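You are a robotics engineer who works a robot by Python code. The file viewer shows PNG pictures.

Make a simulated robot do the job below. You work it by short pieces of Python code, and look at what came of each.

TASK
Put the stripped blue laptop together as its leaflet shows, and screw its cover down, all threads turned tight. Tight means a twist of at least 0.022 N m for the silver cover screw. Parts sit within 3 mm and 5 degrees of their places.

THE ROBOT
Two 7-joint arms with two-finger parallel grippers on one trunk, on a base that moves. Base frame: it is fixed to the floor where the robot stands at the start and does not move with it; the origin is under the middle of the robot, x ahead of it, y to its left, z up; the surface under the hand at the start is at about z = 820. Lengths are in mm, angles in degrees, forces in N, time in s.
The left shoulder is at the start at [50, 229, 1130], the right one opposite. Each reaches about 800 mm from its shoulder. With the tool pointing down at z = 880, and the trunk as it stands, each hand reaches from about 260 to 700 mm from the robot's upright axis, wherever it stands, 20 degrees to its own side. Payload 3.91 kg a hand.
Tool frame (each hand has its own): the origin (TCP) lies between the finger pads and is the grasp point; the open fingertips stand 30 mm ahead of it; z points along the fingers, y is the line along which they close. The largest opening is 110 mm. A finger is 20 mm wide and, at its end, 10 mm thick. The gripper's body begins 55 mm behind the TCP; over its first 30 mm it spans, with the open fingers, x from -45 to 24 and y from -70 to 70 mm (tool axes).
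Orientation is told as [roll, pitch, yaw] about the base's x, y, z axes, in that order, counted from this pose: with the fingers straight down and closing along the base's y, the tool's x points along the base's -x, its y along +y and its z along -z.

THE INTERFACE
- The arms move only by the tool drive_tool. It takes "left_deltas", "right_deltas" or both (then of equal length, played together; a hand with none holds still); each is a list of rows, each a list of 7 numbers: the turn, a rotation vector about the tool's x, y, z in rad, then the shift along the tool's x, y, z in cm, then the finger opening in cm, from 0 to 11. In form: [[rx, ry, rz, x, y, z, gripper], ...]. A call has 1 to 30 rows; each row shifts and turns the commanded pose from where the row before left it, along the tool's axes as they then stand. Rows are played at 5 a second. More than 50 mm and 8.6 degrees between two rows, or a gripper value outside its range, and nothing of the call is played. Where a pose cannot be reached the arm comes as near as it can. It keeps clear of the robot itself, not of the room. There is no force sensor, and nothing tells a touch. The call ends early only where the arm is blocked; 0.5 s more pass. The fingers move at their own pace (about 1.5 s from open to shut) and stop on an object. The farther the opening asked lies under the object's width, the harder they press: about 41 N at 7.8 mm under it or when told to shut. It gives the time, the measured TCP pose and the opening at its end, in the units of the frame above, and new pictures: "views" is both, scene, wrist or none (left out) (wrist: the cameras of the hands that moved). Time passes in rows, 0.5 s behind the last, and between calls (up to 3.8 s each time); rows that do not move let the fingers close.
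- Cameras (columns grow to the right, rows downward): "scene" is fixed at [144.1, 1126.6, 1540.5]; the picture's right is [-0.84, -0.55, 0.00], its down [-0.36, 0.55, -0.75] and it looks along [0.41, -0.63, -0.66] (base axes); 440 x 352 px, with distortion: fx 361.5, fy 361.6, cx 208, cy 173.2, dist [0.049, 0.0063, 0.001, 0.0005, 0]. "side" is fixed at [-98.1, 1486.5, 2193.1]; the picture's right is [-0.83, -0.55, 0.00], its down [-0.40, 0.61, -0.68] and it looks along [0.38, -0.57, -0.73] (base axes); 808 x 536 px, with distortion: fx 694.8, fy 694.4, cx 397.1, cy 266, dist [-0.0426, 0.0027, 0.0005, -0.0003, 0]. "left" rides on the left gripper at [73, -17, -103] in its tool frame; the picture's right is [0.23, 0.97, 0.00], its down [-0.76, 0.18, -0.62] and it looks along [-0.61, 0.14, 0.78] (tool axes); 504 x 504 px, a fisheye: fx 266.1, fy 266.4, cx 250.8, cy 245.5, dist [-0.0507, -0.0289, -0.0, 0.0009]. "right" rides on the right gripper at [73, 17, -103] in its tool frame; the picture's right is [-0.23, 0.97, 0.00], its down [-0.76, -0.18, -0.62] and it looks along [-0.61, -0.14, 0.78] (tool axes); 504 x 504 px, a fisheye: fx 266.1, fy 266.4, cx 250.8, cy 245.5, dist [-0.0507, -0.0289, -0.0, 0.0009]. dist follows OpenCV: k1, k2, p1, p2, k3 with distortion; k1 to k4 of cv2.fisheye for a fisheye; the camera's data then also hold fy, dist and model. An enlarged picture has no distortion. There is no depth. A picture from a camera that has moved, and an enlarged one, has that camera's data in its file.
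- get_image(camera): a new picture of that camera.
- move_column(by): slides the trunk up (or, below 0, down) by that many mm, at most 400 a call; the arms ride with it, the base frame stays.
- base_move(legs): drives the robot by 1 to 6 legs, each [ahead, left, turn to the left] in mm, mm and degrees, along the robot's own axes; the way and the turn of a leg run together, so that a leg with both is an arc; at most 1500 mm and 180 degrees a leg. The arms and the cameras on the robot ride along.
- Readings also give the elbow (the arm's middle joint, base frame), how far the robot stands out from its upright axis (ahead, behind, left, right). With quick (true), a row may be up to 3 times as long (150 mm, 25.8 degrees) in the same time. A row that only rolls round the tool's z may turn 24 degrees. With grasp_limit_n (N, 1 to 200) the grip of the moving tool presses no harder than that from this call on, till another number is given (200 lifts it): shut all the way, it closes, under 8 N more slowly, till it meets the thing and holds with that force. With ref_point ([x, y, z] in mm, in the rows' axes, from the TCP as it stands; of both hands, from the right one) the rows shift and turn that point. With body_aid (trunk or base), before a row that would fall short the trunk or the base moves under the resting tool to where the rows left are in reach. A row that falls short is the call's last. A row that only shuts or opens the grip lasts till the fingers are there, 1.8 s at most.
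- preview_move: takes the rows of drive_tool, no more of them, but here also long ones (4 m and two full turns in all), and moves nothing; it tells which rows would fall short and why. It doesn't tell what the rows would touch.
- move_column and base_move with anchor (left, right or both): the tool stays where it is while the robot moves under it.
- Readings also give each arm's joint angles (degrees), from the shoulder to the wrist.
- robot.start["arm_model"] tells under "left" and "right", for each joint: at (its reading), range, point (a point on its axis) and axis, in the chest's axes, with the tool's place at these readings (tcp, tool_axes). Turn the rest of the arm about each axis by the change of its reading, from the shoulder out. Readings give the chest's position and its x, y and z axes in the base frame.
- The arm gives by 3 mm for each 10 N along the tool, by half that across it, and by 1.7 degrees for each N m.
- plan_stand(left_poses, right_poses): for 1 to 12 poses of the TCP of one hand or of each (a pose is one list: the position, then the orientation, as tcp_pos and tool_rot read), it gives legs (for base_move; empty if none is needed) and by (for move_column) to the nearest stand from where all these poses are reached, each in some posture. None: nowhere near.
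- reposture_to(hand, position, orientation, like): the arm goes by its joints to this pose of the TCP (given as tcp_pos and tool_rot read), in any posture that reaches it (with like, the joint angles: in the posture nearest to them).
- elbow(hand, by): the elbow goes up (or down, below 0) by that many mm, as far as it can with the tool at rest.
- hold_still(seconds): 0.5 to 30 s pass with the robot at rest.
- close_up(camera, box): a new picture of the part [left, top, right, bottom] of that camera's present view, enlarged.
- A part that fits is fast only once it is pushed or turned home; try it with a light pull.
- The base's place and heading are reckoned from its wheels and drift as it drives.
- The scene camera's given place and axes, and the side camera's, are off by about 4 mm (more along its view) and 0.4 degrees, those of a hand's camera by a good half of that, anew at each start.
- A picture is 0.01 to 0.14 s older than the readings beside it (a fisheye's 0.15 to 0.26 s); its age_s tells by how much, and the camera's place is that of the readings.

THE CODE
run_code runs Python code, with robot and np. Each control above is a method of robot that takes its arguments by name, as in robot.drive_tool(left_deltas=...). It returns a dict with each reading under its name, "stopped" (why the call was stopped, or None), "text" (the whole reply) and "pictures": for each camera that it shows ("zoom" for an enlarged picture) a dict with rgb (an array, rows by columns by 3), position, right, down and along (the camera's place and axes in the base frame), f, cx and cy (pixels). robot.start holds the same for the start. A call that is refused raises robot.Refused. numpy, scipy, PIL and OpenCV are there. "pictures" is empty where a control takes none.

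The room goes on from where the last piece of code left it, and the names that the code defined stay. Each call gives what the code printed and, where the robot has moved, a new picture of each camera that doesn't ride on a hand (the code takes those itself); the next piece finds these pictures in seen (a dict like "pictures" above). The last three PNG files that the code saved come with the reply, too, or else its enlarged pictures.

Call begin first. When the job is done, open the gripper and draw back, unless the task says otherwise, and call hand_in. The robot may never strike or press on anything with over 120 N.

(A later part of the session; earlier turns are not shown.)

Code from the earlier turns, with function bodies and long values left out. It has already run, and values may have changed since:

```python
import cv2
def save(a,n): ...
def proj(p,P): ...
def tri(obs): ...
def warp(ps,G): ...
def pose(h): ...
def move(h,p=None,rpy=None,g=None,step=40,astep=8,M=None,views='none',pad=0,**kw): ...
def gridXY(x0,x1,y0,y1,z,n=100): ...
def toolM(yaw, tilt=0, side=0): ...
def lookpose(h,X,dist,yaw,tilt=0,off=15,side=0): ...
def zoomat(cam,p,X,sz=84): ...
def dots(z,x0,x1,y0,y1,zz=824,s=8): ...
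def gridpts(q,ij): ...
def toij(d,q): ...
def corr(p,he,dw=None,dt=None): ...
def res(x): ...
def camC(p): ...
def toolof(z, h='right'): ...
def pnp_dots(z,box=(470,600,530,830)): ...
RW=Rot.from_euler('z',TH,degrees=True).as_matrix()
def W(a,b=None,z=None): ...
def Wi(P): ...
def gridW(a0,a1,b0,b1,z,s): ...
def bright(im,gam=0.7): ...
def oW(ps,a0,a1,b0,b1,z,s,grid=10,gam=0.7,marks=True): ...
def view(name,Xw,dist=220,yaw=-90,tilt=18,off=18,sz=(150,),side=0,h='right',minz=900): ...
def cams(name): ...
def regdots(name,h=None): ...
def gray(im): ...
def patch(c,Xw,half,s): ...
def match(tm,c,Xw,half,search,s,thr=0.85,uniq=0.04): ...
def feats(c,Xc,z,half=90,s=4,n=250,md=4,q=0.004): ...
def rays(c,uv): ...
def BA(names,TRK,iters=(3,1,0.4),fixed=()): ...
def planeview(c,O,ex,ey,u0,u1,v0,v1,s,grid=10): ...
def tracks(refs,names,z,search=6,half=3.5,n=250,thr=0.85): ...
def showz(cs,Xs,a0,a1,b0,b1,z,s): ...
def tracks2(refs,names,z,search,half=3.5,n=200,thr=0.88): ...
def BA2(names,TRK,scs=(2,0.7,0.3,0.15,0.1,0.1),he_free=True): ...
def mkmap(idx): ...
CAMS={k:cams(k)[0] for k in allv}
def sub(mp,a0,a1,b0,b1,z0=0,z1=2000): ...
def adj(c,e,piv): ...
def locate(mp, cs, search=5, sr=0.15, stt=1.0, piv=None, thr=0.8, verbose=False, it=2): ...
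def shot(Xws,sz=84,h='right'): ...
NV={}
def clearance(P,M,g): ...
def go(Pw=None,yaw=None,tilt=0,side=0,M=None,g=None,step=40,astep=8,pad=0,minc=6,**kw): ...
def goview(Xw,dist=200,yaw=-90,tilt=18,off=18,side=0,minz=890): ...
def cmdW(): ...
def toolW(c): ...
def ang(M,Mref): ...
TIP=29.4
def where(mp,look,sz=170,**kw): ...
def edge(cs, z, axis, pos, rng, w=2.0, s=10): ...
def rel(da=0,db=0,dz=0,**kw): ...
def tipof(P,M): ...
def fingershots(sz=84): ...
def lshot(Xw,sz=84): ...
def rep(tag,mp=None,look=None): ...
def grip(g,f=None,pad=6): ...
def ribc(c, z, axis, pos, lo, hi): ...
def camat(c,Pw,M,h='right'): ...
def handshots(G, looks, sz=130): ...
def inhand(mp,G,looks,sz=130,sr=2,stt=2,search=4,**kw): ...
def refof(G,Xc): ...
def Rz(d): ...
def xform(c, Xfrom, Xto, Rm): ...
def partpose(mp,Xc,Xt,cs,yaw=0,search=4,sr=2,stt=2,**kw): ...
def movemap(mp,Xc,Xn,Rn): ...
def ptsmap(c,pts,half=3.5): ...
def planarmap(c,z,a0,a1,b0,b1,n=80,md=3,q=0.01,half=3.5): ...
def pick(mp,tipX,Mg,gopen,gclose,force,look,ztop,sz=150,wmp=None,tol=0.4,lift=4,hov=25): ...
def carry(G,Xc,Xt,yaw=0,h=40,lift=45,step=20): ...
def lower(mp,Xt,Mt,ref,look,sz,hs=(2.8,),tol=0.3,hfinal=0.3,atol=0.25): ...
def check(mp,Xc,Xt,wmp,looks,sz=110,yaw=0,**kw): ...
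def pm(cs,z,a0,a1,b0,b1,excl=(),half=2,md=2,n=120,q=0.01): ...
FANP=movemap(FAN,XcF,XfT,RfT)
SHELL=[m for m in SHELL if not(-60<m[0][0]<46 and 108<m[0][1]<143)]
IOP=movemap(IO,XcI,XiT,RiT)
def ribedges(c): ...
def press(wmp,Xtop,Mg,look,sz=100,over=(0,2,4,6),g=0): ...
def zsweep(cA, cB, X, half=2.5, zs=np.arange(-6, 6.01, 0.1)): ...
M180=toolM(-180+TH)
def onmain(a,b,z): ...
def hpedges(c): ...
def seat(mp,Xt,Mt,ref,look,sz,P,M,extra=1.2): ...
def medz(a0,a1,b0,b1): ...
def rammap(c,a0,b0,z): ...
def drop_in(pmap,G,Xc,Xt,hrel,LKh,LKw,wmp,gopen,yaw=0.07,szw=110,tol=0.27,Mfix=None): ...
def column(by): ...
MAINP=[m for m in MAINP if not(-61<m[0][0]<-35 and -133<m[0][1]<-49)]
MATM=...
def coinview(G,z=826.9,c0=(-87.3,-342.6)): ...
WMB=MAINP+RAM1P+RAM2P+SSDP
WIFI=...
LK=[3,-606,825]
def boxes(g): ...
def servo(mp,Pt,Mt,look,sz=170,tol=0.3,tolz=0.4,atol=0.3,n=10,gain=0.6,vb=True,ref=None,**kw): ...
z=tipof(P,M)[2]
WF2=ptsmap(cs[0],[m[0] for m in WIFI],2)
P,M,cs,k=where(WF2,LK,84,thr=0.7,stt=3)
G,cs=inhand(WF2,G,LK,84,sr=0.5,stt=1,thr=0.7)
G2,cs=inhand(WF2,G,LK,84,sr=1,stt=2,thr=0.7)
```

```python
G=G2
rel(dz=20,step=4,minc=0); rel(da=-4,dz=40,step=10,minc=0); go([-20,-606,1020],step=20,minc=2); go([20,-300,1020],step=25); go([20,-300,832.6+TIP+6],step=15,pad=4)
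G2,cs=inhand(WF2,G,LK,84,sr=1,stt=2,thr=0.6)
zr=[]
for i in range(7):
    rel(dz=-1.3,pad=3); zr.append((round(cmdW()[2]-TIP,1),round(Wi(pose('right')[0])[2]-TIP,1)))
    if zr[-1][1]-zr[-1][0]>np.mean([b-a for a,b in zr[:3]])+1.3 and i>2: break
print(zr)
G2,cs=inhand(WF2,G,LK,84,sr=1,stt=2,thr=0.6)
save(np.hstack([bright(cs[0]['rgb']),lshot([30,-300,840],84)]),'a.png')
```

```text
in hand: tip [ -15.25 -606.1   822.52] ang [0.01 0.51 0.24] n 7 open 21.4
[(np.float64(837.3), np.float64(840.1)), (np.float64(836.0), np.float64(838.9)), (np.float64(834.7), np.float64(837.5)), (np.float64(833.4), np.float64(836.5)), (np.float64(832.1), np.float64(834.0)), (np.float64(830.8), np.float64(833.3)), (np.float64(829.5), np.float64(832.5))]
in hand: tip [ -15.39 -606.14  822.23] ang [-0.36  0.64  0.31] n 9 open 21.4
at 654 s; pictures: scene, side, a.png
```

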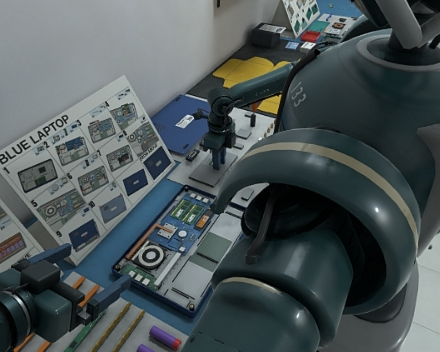

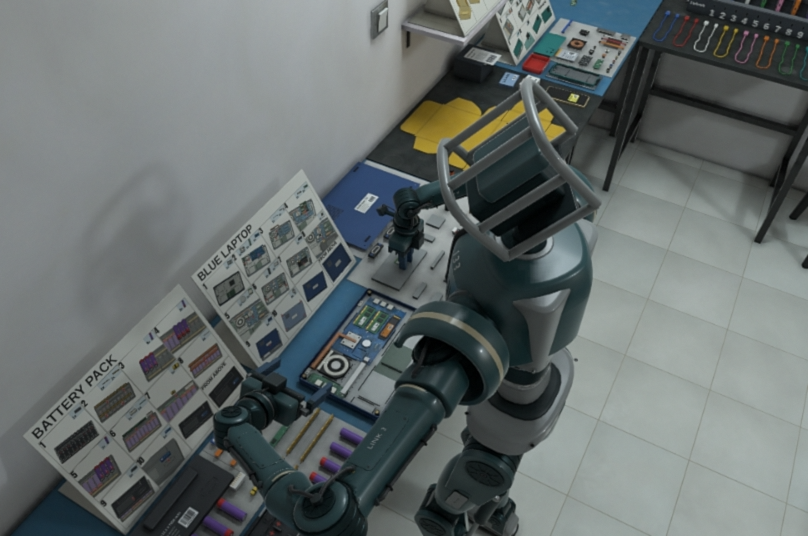

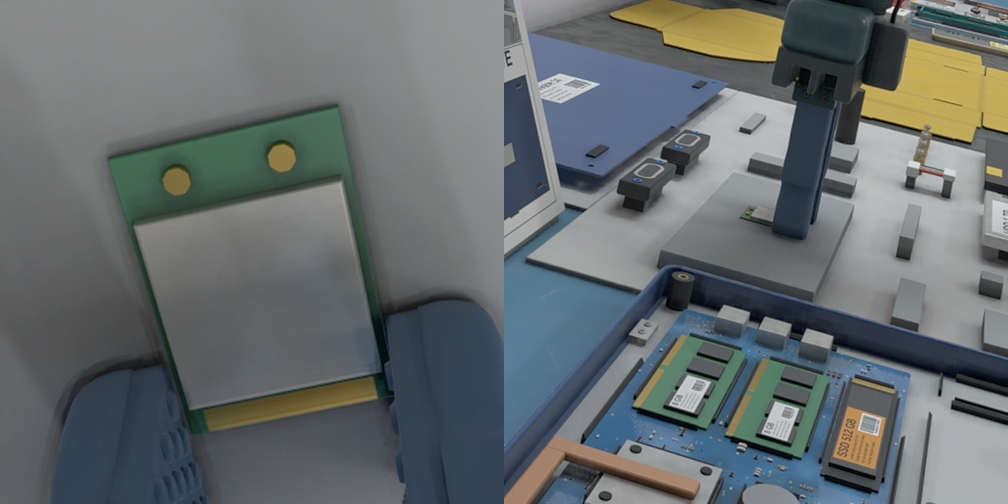

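```python
rel(dz=-0.5,pad=2); grip(28); zc0=cmdW()[2]
rel(dz=3,pad=0); rel(da=16.3,step=6,pad=3); rel(dz=-3.5,step=1.5,pad=3)
Gp=(G2[0]+[16.3,0,0],G2[1])
G,cs=inhand(WIFI,Gp,LK,84,sr=0.7,stt=2,thr=0.6); print(Wi(pose('right')[0])[2]-TIP)
WF3=ptsmap(cs[0],[m[0] for m in WIFI],2)
rel(dz=-0.8,pad=3); G,cs=inhand(WF3,G,LK,84,sr=0.3,stt=2,thr=0.6)
print(grip(17,7,pad=12))
G,cs=inhand(WF3,G,LK,84,sr=0.5,stt=1,thr=0.6)
rel(dz=5,step=1,pad=3)
G2,cs=inhand(WF3,G,LK,84,sr=1,stt=2,thr=0.6)
save(np.hstack([bright(cs[0]['rgb']),oW(cs,-17,19,-624,-588,824.2,14,5)]),'a.png')
```

```text
in hand: tip [   0.26 -605.74  821.77] ang [-0.   -0.25 -0.36] n 6 open 28.2
831.7
in hand: tip [   0.22 -605.68  821.59] ang [-0.02 -0.02 -0.  ] n 10 open 28.2
21.4
in hand: tip [   0.45 -605.82  821.73] ang [-0.12 -0.1  -0.47] n 7 open 21.4
in hand: tip [   0.34 -605.79  821.54] ang [-0.11  0.08 -0.01] n 5 open 21.4
at 666 s; pictures: scene, side, a.png
```

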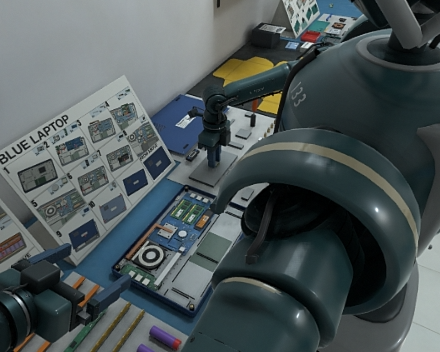

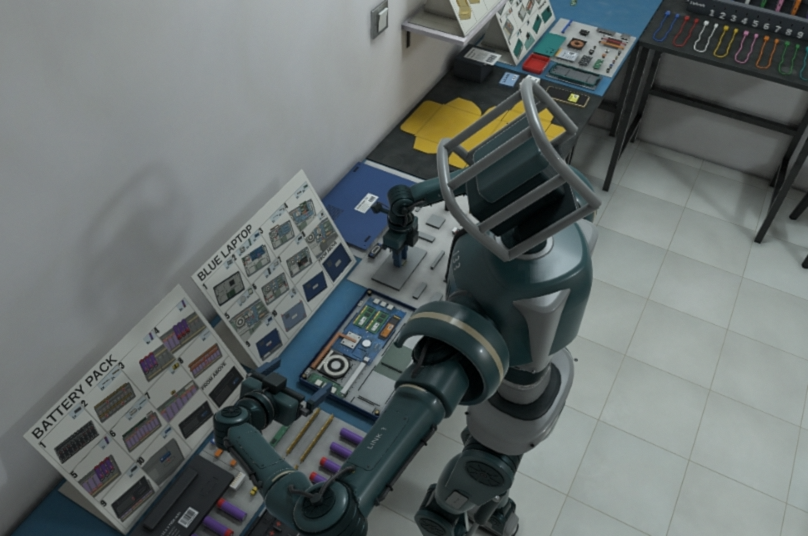

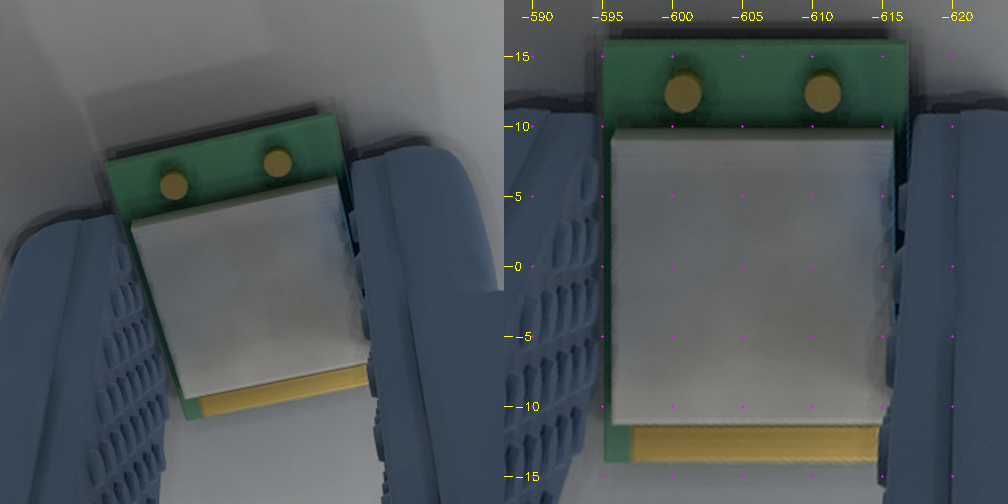

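```python
G=(np.array([1.25,-606,823.2+TIP]),M180.copy())
cs=handshots(G,LK,84)
print([edge(cs,824.2,0,16.1,r,1.2) for r in[(-599,-596),(-616,-613)]],[edge(cs,824.2,0,-13.8,r,1.2) for r in[(-596.8,-595.4),(-612,-600)]],edge(cs,824.2,1,-595,(12,15.5),0.8),edge(cs,824.2,1,-617,(12,15.5),0.8))
save(oW(cs,-17,19,-624,-588,824.2,20,5),'a.png')
```

```text
[np.float64(16.27), np.float64(16.32)] [np.float64(-14.16), np.float64(-14.05)] -594.89 -617.06
at 666 s; pictures: a.png
```

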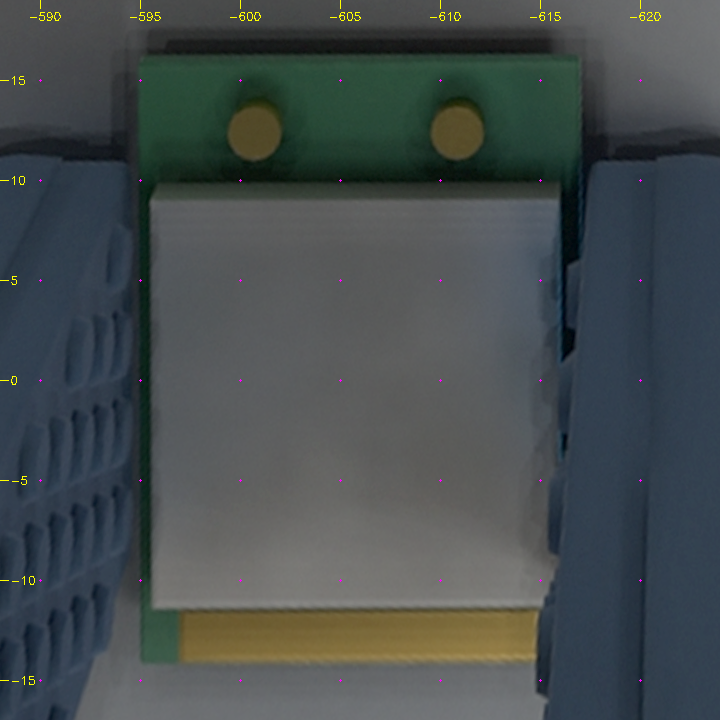

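```python
XcW=np.array([0.93,-605.97,823.4]); XtW=onmain(19.35,-219.9,834.2); print(XtW)
ref,Mt=carry(G,XcW,XtW,yaw=0.07,lift=40,h=22)
LK2=[[-15,-55,834],[5,15,834]]
P,M,cs=lower(WMB,XtW,Mt,ref,LK2,110,hs=(2.4,),tol=0.28,hfinal=None,atol=0.4)
c2=handshots(G,LK,84); print(edge(c2,824.2,0,-13.8,(-612,-600),1.2),edge(c2,824.2,1,-595,(12,15.5),0.8))
o=P+RW.T@M@ref-XtW; assert np.abs(o[:2]).max()<0.36
grip(25); rel(dz=40,step=6,pad=4)
Xn,Rn,cs=check(WIFI,[1.2,-605.97,823.4],XtW,WMB,[[-24,5,834],[-15,-55,834]],sz=90,sr=0.7,thr=0.6)
save(np.hstack([oW(cs[0],-48,0,-38,34,833.8,10.5,5),lshot([-24,0,835],84)]),'a.png')
```

```text
[-23.841  12.015 832.846]
servo 1 steps -> d [ 0.76 -0.28 -0.11] da [ 0.19  0.05 -0.36] n 108 
servo 12 steps -> d [-0.67  0.19 -0.03] da [-0.04  0.02 -0.27] n 97 NOT CONVERGED
-14.17 -594.89
Traceback (most recent call last):
  File "code80", line 7, in <module>
    o=P+RW.T@M@ref-XtW; assert np.abs(o[:2]).max()<0.36
                               ^^^^^^^^^^^^^^^^^^^^^^^^
AssertionError
at 685 s; pictures: scene, side, 2119_zoom.png, 2120_zoom.png, 2122_zoom.png
```

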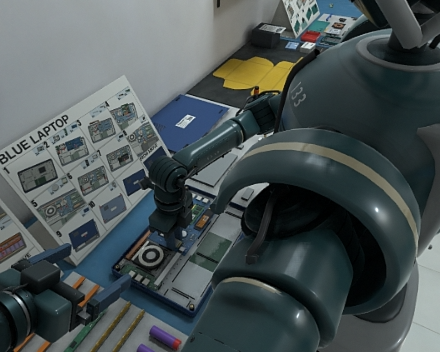

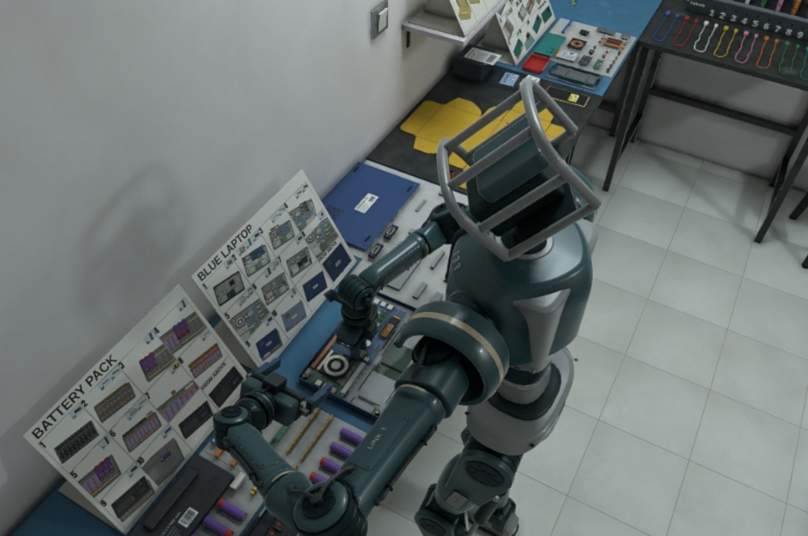

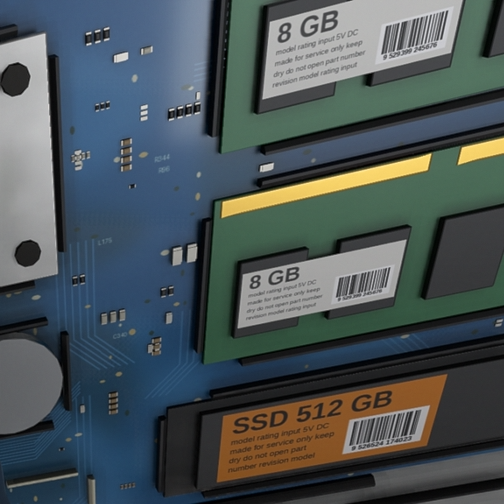

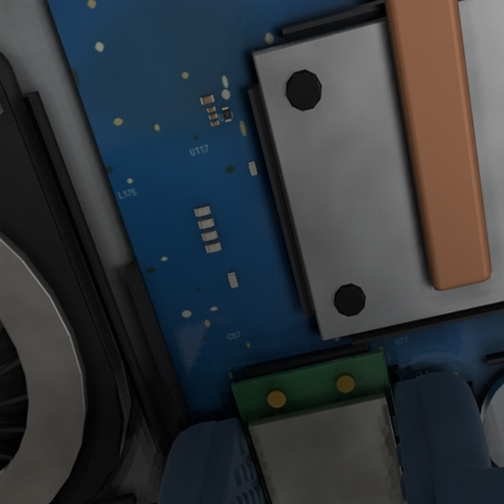

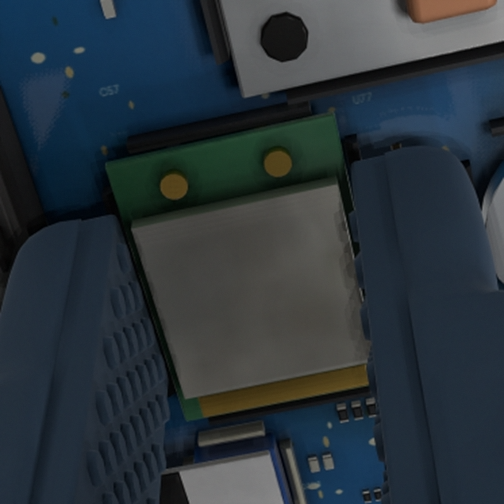

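```python
P,M,cs=servo(WMB,XtW+[0,0,2.4],Mt,LK2,110,tol=0.3,tolz=0.6,ref=ref,atol=0.5,n=20,gain=0.4)
o=P+RW.T@M@ref-XtW; assert np.abs(o[:2]).max()<0.36
print(grip(24.6)); rel(dz=40,step=6,pad=4)
Xn,Rn,cs=check(WIFI,[1.2,-605.97,823.4],XtW,WMB,[[-24,5,834],[-15,-55,834]],sz=90,sr=0.7,thr=0.6)
save(np.hstack([oW(cs[0],-48,0,-38,34,833.8,10.5,5),lshot([-24,0,835],84)]),'a.png')
```

```text
servo 1 steps -> d [0.02 0.03 0.04] da [-0.04  0.02  0.27] n 100 
24.6
locate n 95 of 105 med 0.025 e [-0.14 -0.1   0.28 -0.97  0.13 -0.45]
part at [-23.22  12.11 833.54] off [0.62 0.09 0.69] ang [0.17 0.01 0.25] n 3
at 690 s; pictures: scene, side, a.png
```

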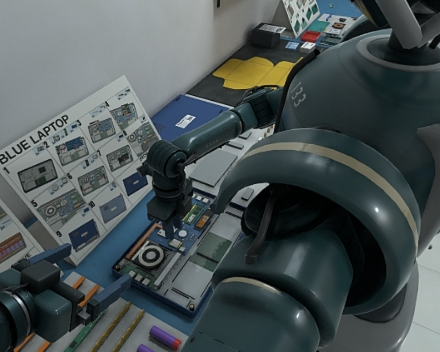

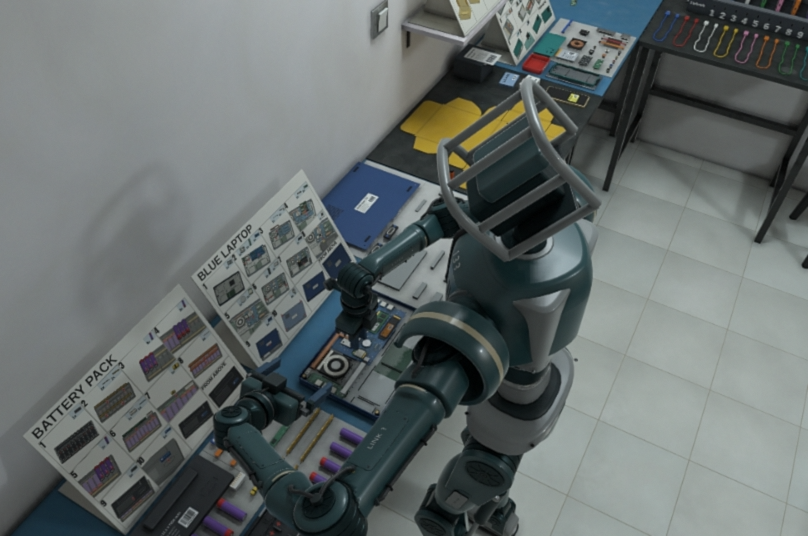

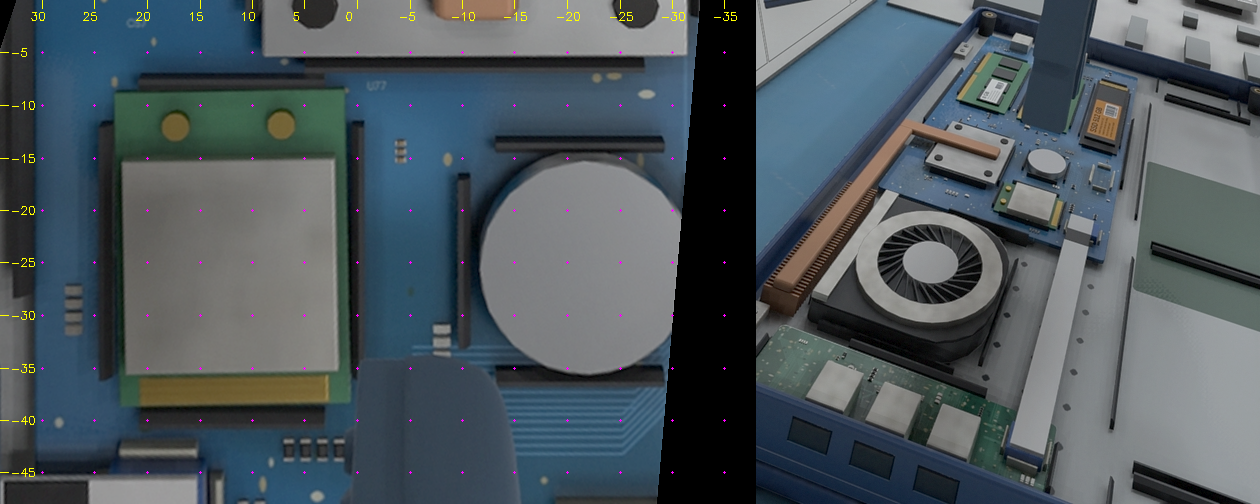

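```python
cA=cs[0]
go([-24,0,930],-135,g=60); goview([-24,0,834],200,yaw=-90,tilt=-20,off=22); move('right',pad=2)
cB,n,e=locate(WMB,shot([[-24,0,834],[-15,-65,834]],[84,110]),verbose=True)
for X in [[-12.1,17.4,833.8],[-12.1,7.2,833.8],[-35.5,1.9,833.8],[-15.3,1.9,833.8],[-35.5,22,833.8],[-38.4,20.6,833.8]]: print(zsweep(cA,cB[0],X,half=1.6,zs=np.arange(-2,4,0.1)))
save(np.hstack([oW(cB[0],-48,0,-38,34,835.2,10.5,5),bright(cB[0]['rgb'])]),'a.png')
go([40,-200,1000],-90)
goview([114,-343,841],240,tilt=15,off=15); move('right',pad=2)
MATM=[m for m in MATM if not(-18<m[0][0]<20 and -620<m[0][1]<-590)]
NV['sp'],n,e=locate(MATM,shot([[114,-302,841],[114,-385,841]],[84,84]),verbose=True)
save(oW(NV['sp'],98,132,-420,-268,841.7,9,10),'b.png'); print(medz(100,130,-420,-270))
```

```text
locate n 99 of 119 med 0.064 e [-0.25 -0.03  0.2  -0.71 -1.14 -0.55]
(array([-11.65,  17.23, 835.1 ]), np.float64(0.8))
(array([-11.65,   7.11, 835.1 ]), np.float64(0.81))
(array([-34.87,   1.85, 835.1 ]), np.float64(0.74))
(array([-14.97,   1.86, 834.7 ]), np.float64(0.79))
(array([-34.58,  21.71, 835.7 ]), np.float64(0.89))
(array([-38.6 ,  20.66, 833.4 ]), np.float64(0.83))
locate n 14 of 16 med 0.031 e [ 0.04 -0.05  0.04  0.52  0.49 -0.1 ]
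(841.73, 16)
at 698 s; pictures: scene, side, a.png, b.png
```

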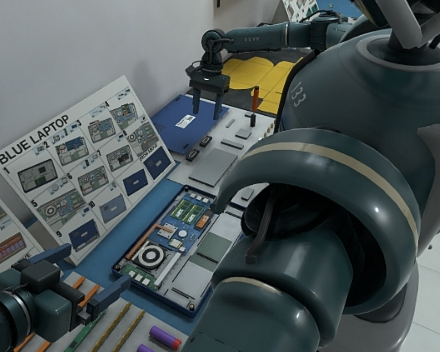

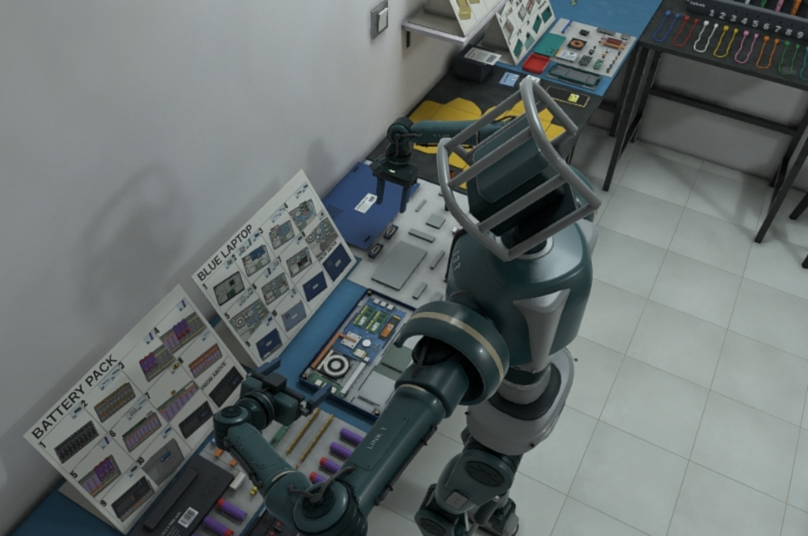

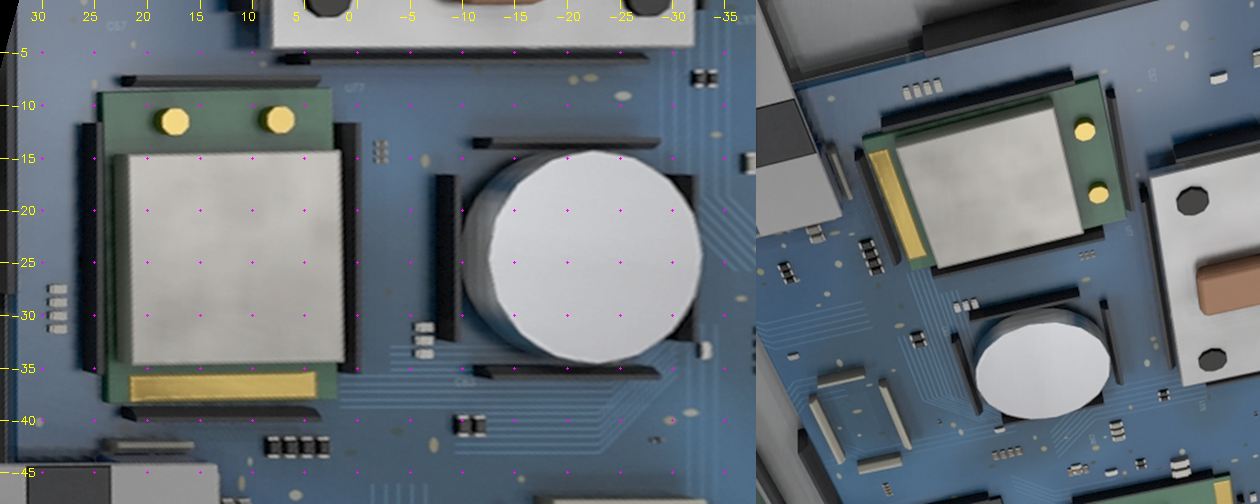

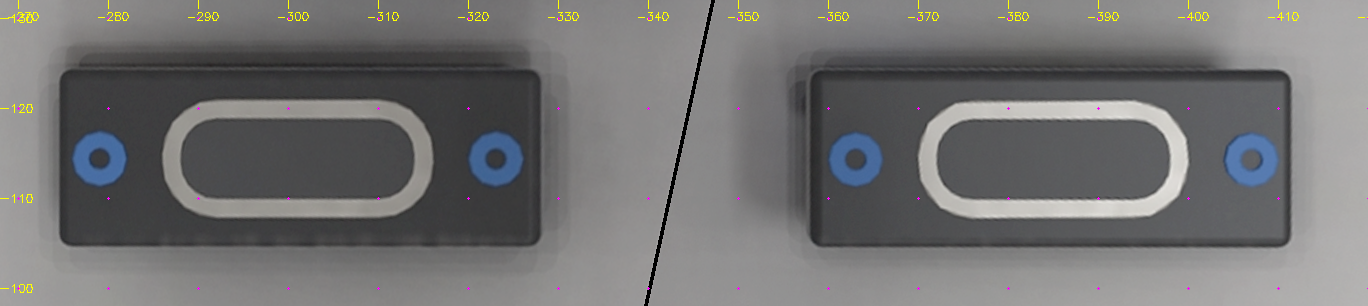

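```python
def ringc(c,X,z,r=6):
    s=12; im=warp([c],gridW(X[0]-r,X[0]+r,X[1]-r,X[1]+r,z,s)).astype(float); m=((im[...,0]-im[...,2])>18).astype(np.uint8)
    cn=max(cv2.findContours(m,cv2.RETR_EXTERNAL,cv2.CHAIN_APPROX_NONE)[0],key=len); (u,v),(w,h),_=cv2.fitEllipse(cv2.convexHull(cn))
    return np.array([X[0]+r-v/s,X[1]+r-u/s,z]),(w+h)/2/s
BOSS=[]
for X,vs in [((49.5,135.5),['s0','t0']),((-145.3,135.4),['s5','t1']),((49.5,-161.3),['s2','t4','j0']),((-145.3,-161.3),['s3','t5','j1'])]:
    ob=[]
    for v in vs:
        Y,d=ringc(CAMS[v],X,842); ob.append((CAMS[v],proj(CAMS[v],W(Y))))
    Y,e=tri(ob); BOSS.append(Wi(Y)); print(Wi(Y).round(2),e,round(d,1))
B=planeview(CAMS['t1'],W(0,142,0),RW@[1,0,0],np.array([0,0,-1.]),-165,-60,-860,-820,8,5)
A=oW(CAMS['s5'],-165,-60,100,155,829.8,8,5); A2=oW(CAMS['s5'],-165,-60,100,155,843,8,5)
save(np.hstack([A,A2]),'a.png'); save(B,'b.png')
go([20,-350,1000],-90); goview([-127,-410,840],230,tilt=15,off=15); move('right',pad=2)
NV['hdd'],n,e=locate(MATM,shot([[-127,-385,840],[-127,-435,840]],[110,110]),verbose=True)
h=NV['hdd']; print([edge(h,839.5,0,-93,(b-15,b),1.5) for b in(-365,-440)],[edge(h,839.5,0,-163,(b-15,b),1.5) for b in(-365,-440)],[edge(h,839.5,1,-359.5,(a-9,a),1.5) for a in(-95,-152)],[edge(h,839.5,1,-459.3,(a-9,a),1.5) for a in(-95,-152)])
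save(oW(h,-170,-86,-466,-352,839.5,6,10),'c.png')
```

```text
[ 50.91 135.05 842.82] [0.0, 0.0] 5.4
[-145.11  135.06  842.76] [0.03, 0.03] 5.3
[  50.77 -160.95  842.74] [0.0, 0.0, 0.0] 5.5
[-145.23 -160.84  842.75] [0.03, 0.0, 0.03] 5.3
locate n 100 of 100 med 0.021 e [-0.06 -0.04 -0.03  0.76 -0.41 -0.07]
[np.float64(-92.73), np.float64(-93.45)] [np.float64(-162.47), np.float64(-162.26)] [np.float64(-359.48), np.float64(-359.46)] [np.float64(-458.27), np.float64(-458.27)]
at 702 s; pictures: scene, side, a.png, b.png, c.png
```

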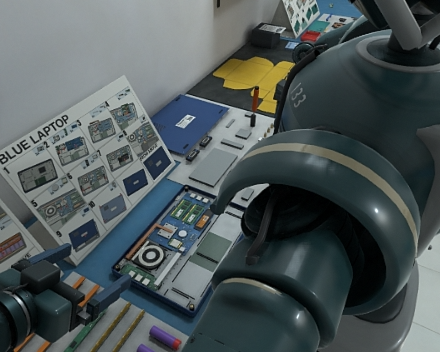

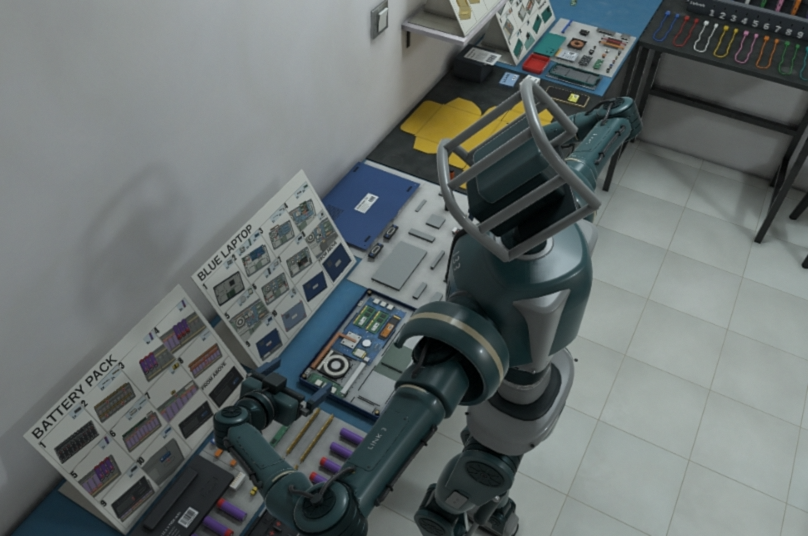

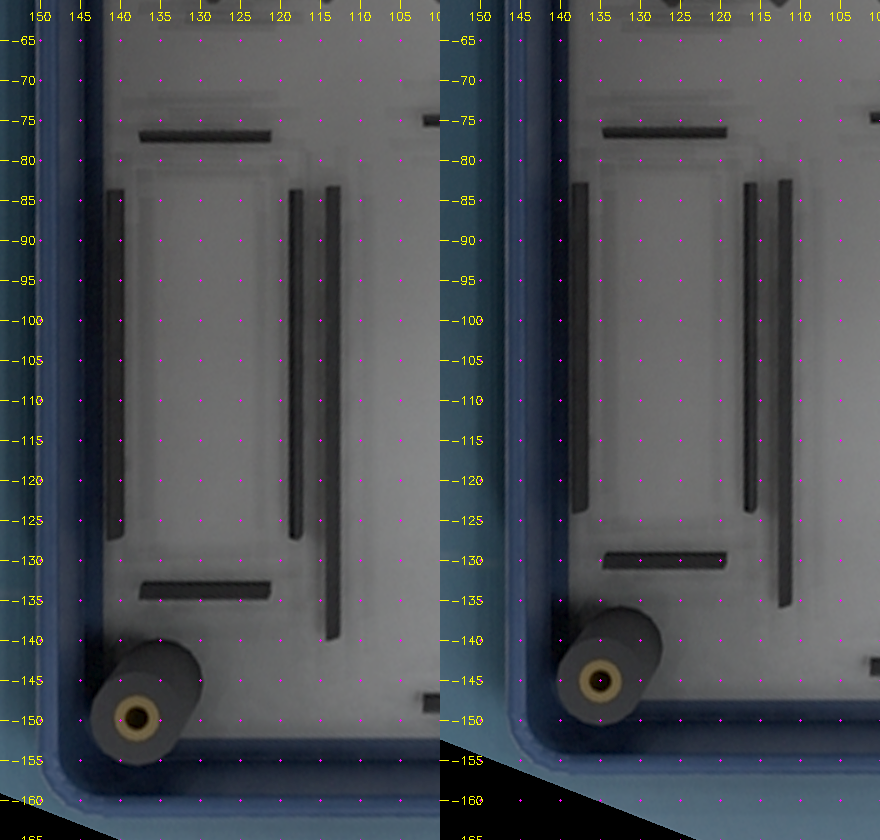

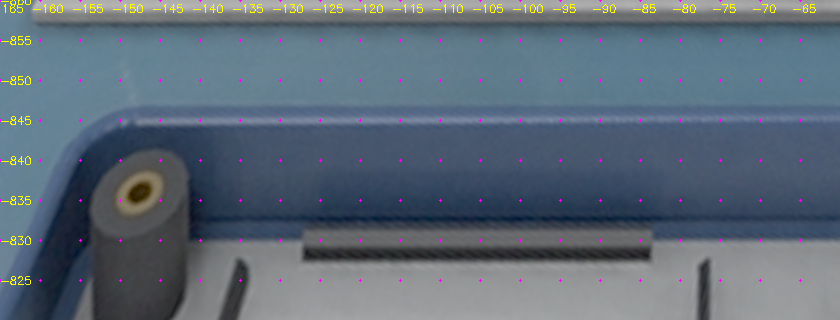

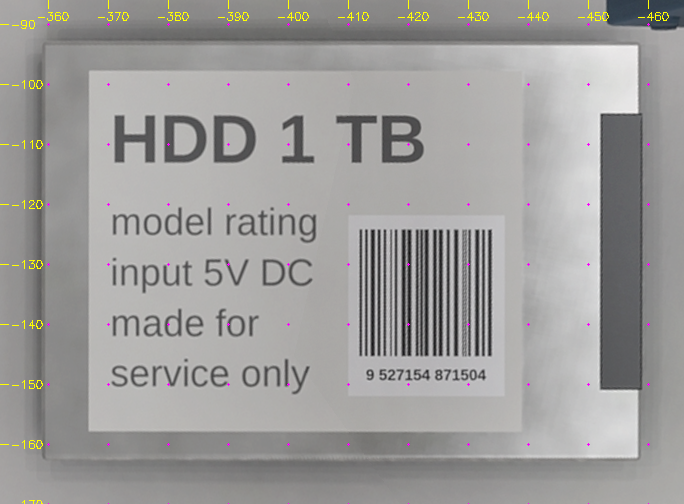

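```python
HDD=pm(h,839.85,-157,-100,-437,-368,n=150,md=3,half=2.5); print(len(HDD))
go([-127,-409,940],-135,g=108); 
G=pick(HDD,[-127.8,-408.9,835.3],M180,108,92,25,[-120,-400,840],840,sz=150)
G,cs=inhand(HDD,G,[-120,-400,840],150,sr=0.5,stt=0.7)
assert abs(tipof(*G)[2]-835.3)<0.8
XcD=np.array([-127.8,-408.9,832.7]); XtD=np.array([-111.15,62.15,829.8])
ref,Mt=carry(G,XcD,XtD,lift=40,h=25)
G,cs=inhand(HDD,G,[-120,-400,840],150,sr=0.5,stt=0.7); ref=refof(G,XcD); Mt=G[1]
SHELL=[m for m in SHELL if not(-58<m[0][0]<-41 and 10<m[0][1]<132) and not(m[0][0]>40 and -20<m[0][1]<108)]
LK2=[[-45,75,830],[-75,0,830],[-85,122,830]]
P,M,cs,k=where(SHELL,LK2,110,verbose=True); print(P+RW.T@M@ref-XtD)
P,M,cs,k=where(SHELL+MAINP+FANP+IOP,LK2,110,verbose=True); print(P+RW.T@M@ref-XtD)
save(np.hstack([bright(c['rgb']) for c in cs]),'a.png')
```

```text
100
servo 1 steps -> d [-0.02  0.03 -0.24] da [ 0.07 -0.26 -0.17] n 78 
servo 1 steps -> d [-0.06 -0.07 -0.6 ] da [-0.21  0.21 -0.16] n 77 
servo 1 steps -> d [-0.28  0.39 -0.28] da [-0.17  0.21 -0.17] n 77 
grip 99.3
in hand: tip [-127.86 -408.8   835.62] ang [-0.04  0.03 -0.07] n 81 open 99.3
in hand: tip [-127.86 -408.75  835.5 ] ang [ 0.02 -0.04 -0.01] n 79 open 99.3
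locate n 19 of 22 med 0.051 e [ 0.02  0.02  0.01 -0.03  0.21 -0.02]
[-2.573  0.267 27.798]
locate n 74 of 89 med 0.081 e [-0.11 -0.    0.08 -0.04  0.54  0.5 ]
[-2.54   0.167 28.258]
at 723 s; pictures: scene, side, a.png
```

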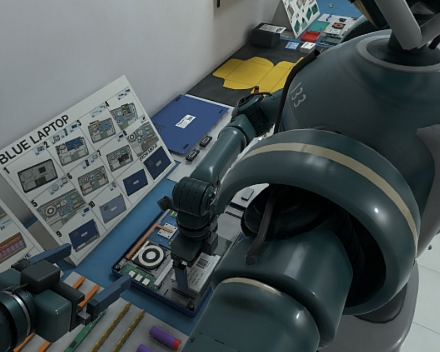

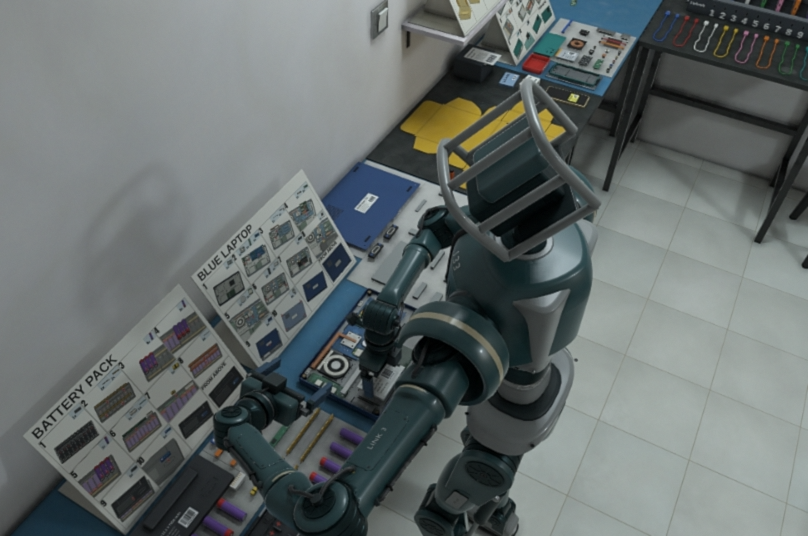

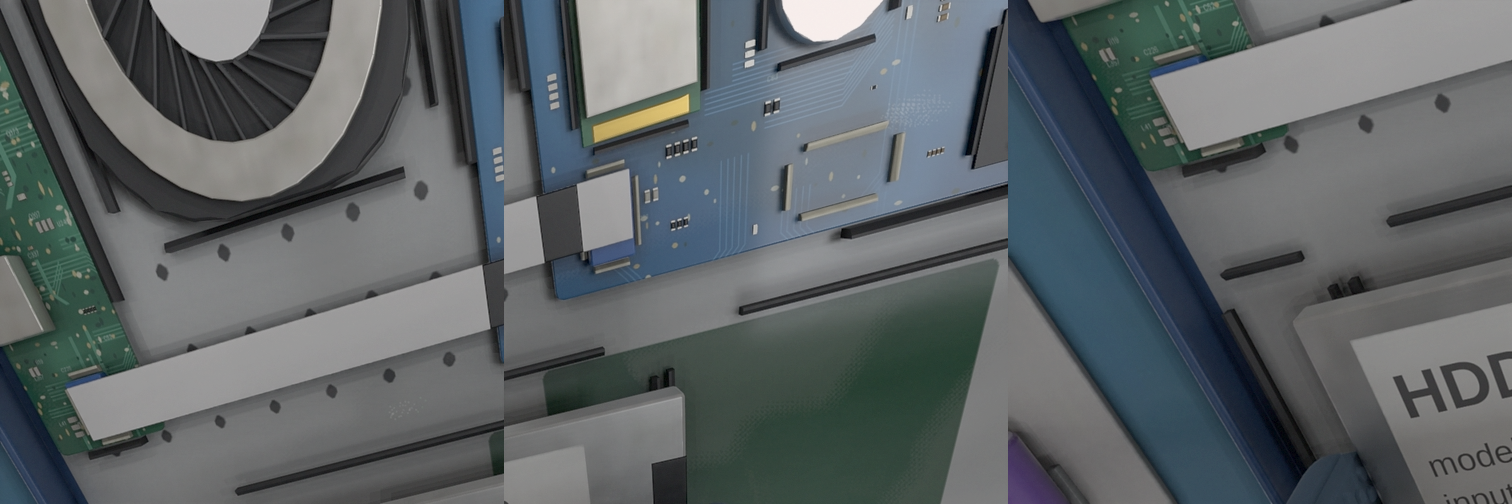

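```python
WM=SHELL+MAINP+IOP
LK2=[[-55,85,830],[-60,0,830]]
P,M,cs=lower(WM,XtD,Mt,ref,LK2,110,hs=(3.0,),tol=0.33,hfinal=None,atol=0.3)
o=P+RW.T@M@ref-XtD
if np.abs(o[:2]).max()>0.36: P,M,cs=servo(WM,XtD+[0,0,3],Mt,LK2,110,tol=0.33,tolz=0.6,ref=ref,atol=0.35,n=20,gain=0.4)
P,M,cs=seat(WM,XtD,Mt,ref,LK2,110,P,M,extra=0.8)
G2,c2=inhand(HDD,G,[-120,-400,840],150,sr=0.5,stt=0.7)
assert (P+RW.T@M@ref-XtD)[2]<0.9
grip(105); rel(dz=40,step=6,pad=4)
XdT,RdT,cs=check(HDD,XcD,XtD,WM,[[-100,62,837],[-55,85,830],[-60,0,830]],sz=[190,110,110],sr=0.7)
save(np.hstack([oW(cs[0],-160,-65,0,125,836.8,5.3,10)[:503],lshot([-110,62,835],100)[:503]]),'a.png')
```

```text
servo 1 steps -> d [-0.33  0.74  0.26] da [ 0.09 -0.   -0.09] n 59 
servo 2 steps -> d [ 0.09  0.28 -0.39] da [ 0.13 -0.13 -0.12] n 29 
seat [ 0.12 -0.38  1.  ] [ 0.06 -0.33  0.84] [ 0.15 -0.32  0.48] [-0.14 -0.01  0.13]
in hand: tip [-127.87 -408.74  835.49] ang [-0.01  0.06 -0.  ] n 79 open 99.3
locate n 86 of 108 med 0.081 e [-0.05  0.06  0.02 -0.46 -0.28  1.54]
part at [-111.05   61.8   830.47] off [ 0.1  -0.35  0.67] ang [ 0.03 -0.11  0.06] n 92
at 735 s; pictures: scene, side, a.png
```

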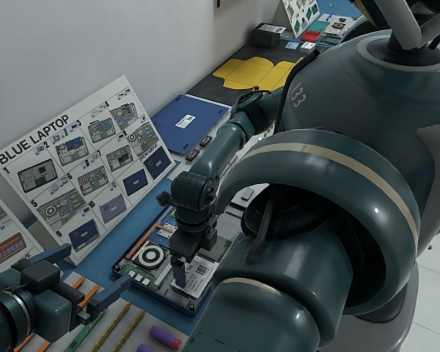

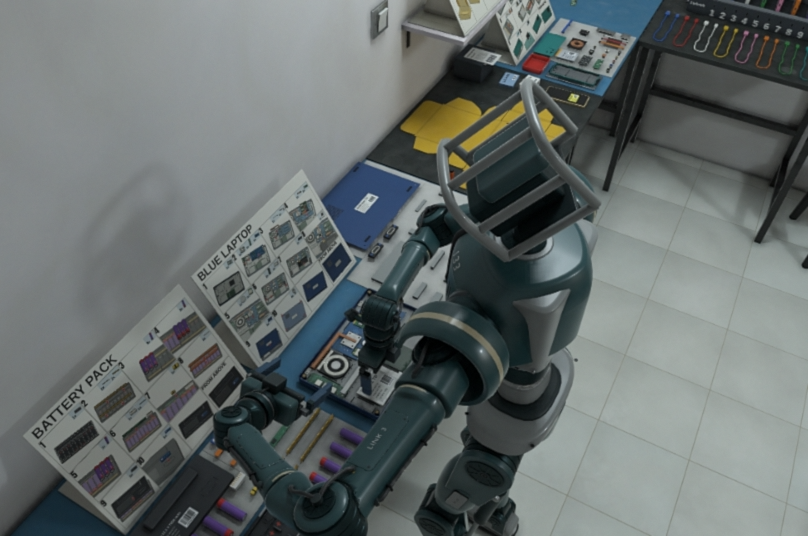

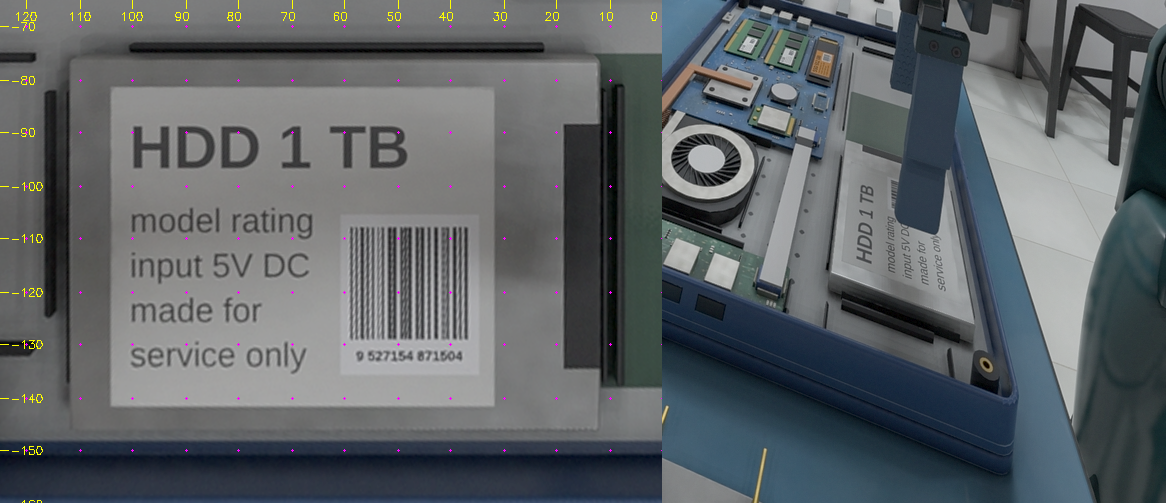

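```python
HDDP=movemap(HDD,XcD,XdT,RdT)
SHELL=[m for m in SHELL if not(-149<m[0][0]<-73 and 9<m[0][1]<115)]
def spmap(c,a,b):
    pts=[[a+da,b+s*22+db,841.7] for s in(1,-1) for da,db in[(0,0)]]
    out=ptsmap(c,pts,3.5)+ptsmap(c,[[a+da,b+s*db,841.7] for s in(1,-1) for da,db in[(4,12.5),(-4,12.5),(0,14),(5.5,9),(-5.5,9)]],3)+ptsmap(c,[[a+da,b+s*22+db,841.7] for s in(1,-1) for da,db in[(1.5,0),(-1.5,0),(0,1.5),(0,-1.5)]],2)
    return out
SP1=spmap(NV['sp'][0],114.45,-301.0); SP2=spmap(NV['sp'][1],114.4,-385.0)
go([-50,-100,940],step=35); go([103,-301,920],g=62,step=35)
LKs=[114,-301,841]
G=pick(SP1,[103.0,-301.0,838.0],M180,62,46,14,LKs,841.7,sz=130,wmp=SP1+SP2)
G,cs=inhand(SP1,G,LKs,130,sr=0.5,stt=0.5)
save(np.hstack([bright(cs[0]['rgb']),oW(cs,90,132,-336,-266,841.7,12,5)]),'a.png')
```

```text
servo 0 steps -> d [ 0.6   0.23 -1.71] da [-0.11 -0.2  -0.3 ] n 20 
servo 4 steps -> d [-0.06 -0.29  0.35] da [-0.11  0.17  0.16] n 20 
servo 0 steps -> d [ 0.04 -0.31  0.27] da [-0.11  0.13  0.12] n 20 
grip 53.5
in hand: tip [ 102.94 -301.04  837.73] ang [0.13 0.03 0.05] n 20 open 53.5
at 750 s; pictures: scene, side, a.png
```

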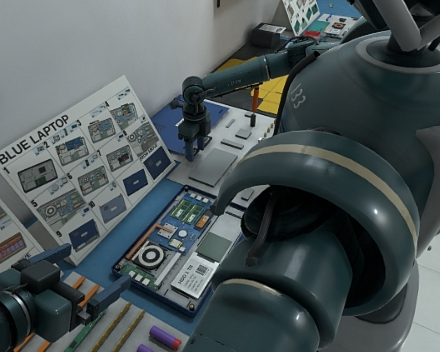

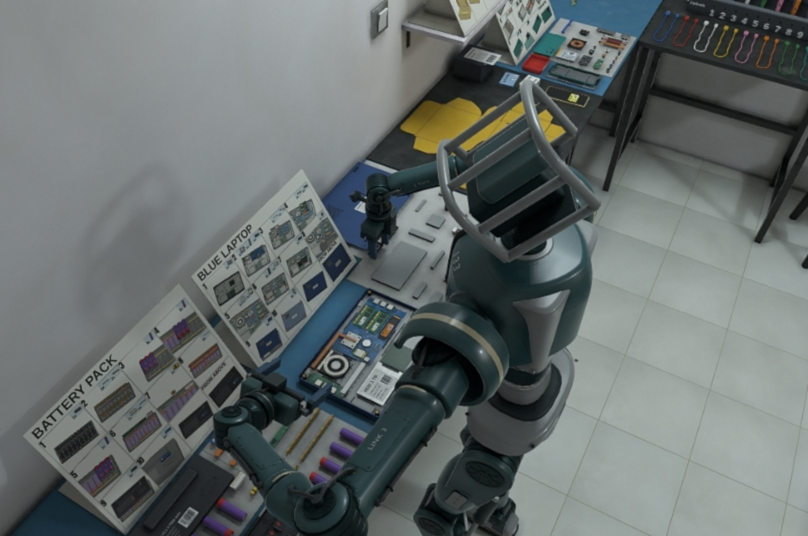

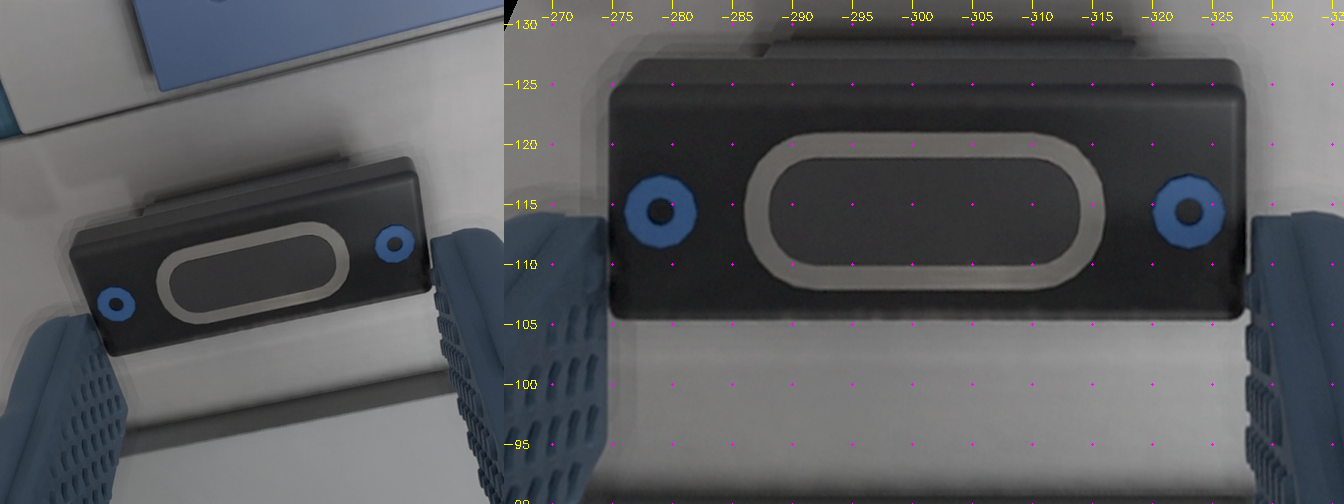

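```python
XcP1=np.array([114.45,-301.0,832.7]); XtP1=np.array([-105.2,129.25,829.8])
rel(dz=45,step=8); go([0,-100,915],-135,step=30)
ref,Mt=carry(G,XcP1,XtP1,yaw=90,lift=0,h=25)
G,cs=inhand(SP1,G,LKs,130,sr=0.3,stt=0.4); ref=refof(G,XcP1); Mt=Rz(90)@G[1]
WM=SHELL+IOP+HDDP
LK2=[[-105,85,837],[-45,122,833]]
P,M,cs=lower(WM,XtP1,Mt,ref,LK2,110,hs=(3.2,),tol=0.3,hfinal=None,atol=0.35)
o=P+RW.T@M@ref-XtP1
if np.abs(o[:2]).max()>0.33: P,M,cs=servo(WM,XtP1+[0,0,3.2],Mt,LK2,110,tol=0.3,tolz=0.5,ref=ref,atol=0.35,n=20,gain=0.4)
G2,c2=inhand(SP1,G,LKs,130,sr=0.3,stt=0.4); print(tipof(P,M))
save(np.hstack([bright(c2[0]['rgb']),lshot([-110,125,838],84)]),'a.png')
```

```text
in hand: tip [ 102.97 -301.03  837.72] ang [-0.09  0.01 -0.2 ] n 16 open 53.5
servo 1 steps -> d [0.58 0.08 0.44] da [ 0.03 -0.12 -0.26] n 105 
servo 1 steps -> d [-0.23 -0.26 -0.27] da [ 0.07 -0.1  -0.24] n 90 
in hand: tip [ 102.96 -301.01  837.71] ang [ 0.01  0.01 -0.06] n 15 open 53.5
[-104.883  118.036  838.313]
at 762 s; pictures: scene, side, a.png
```

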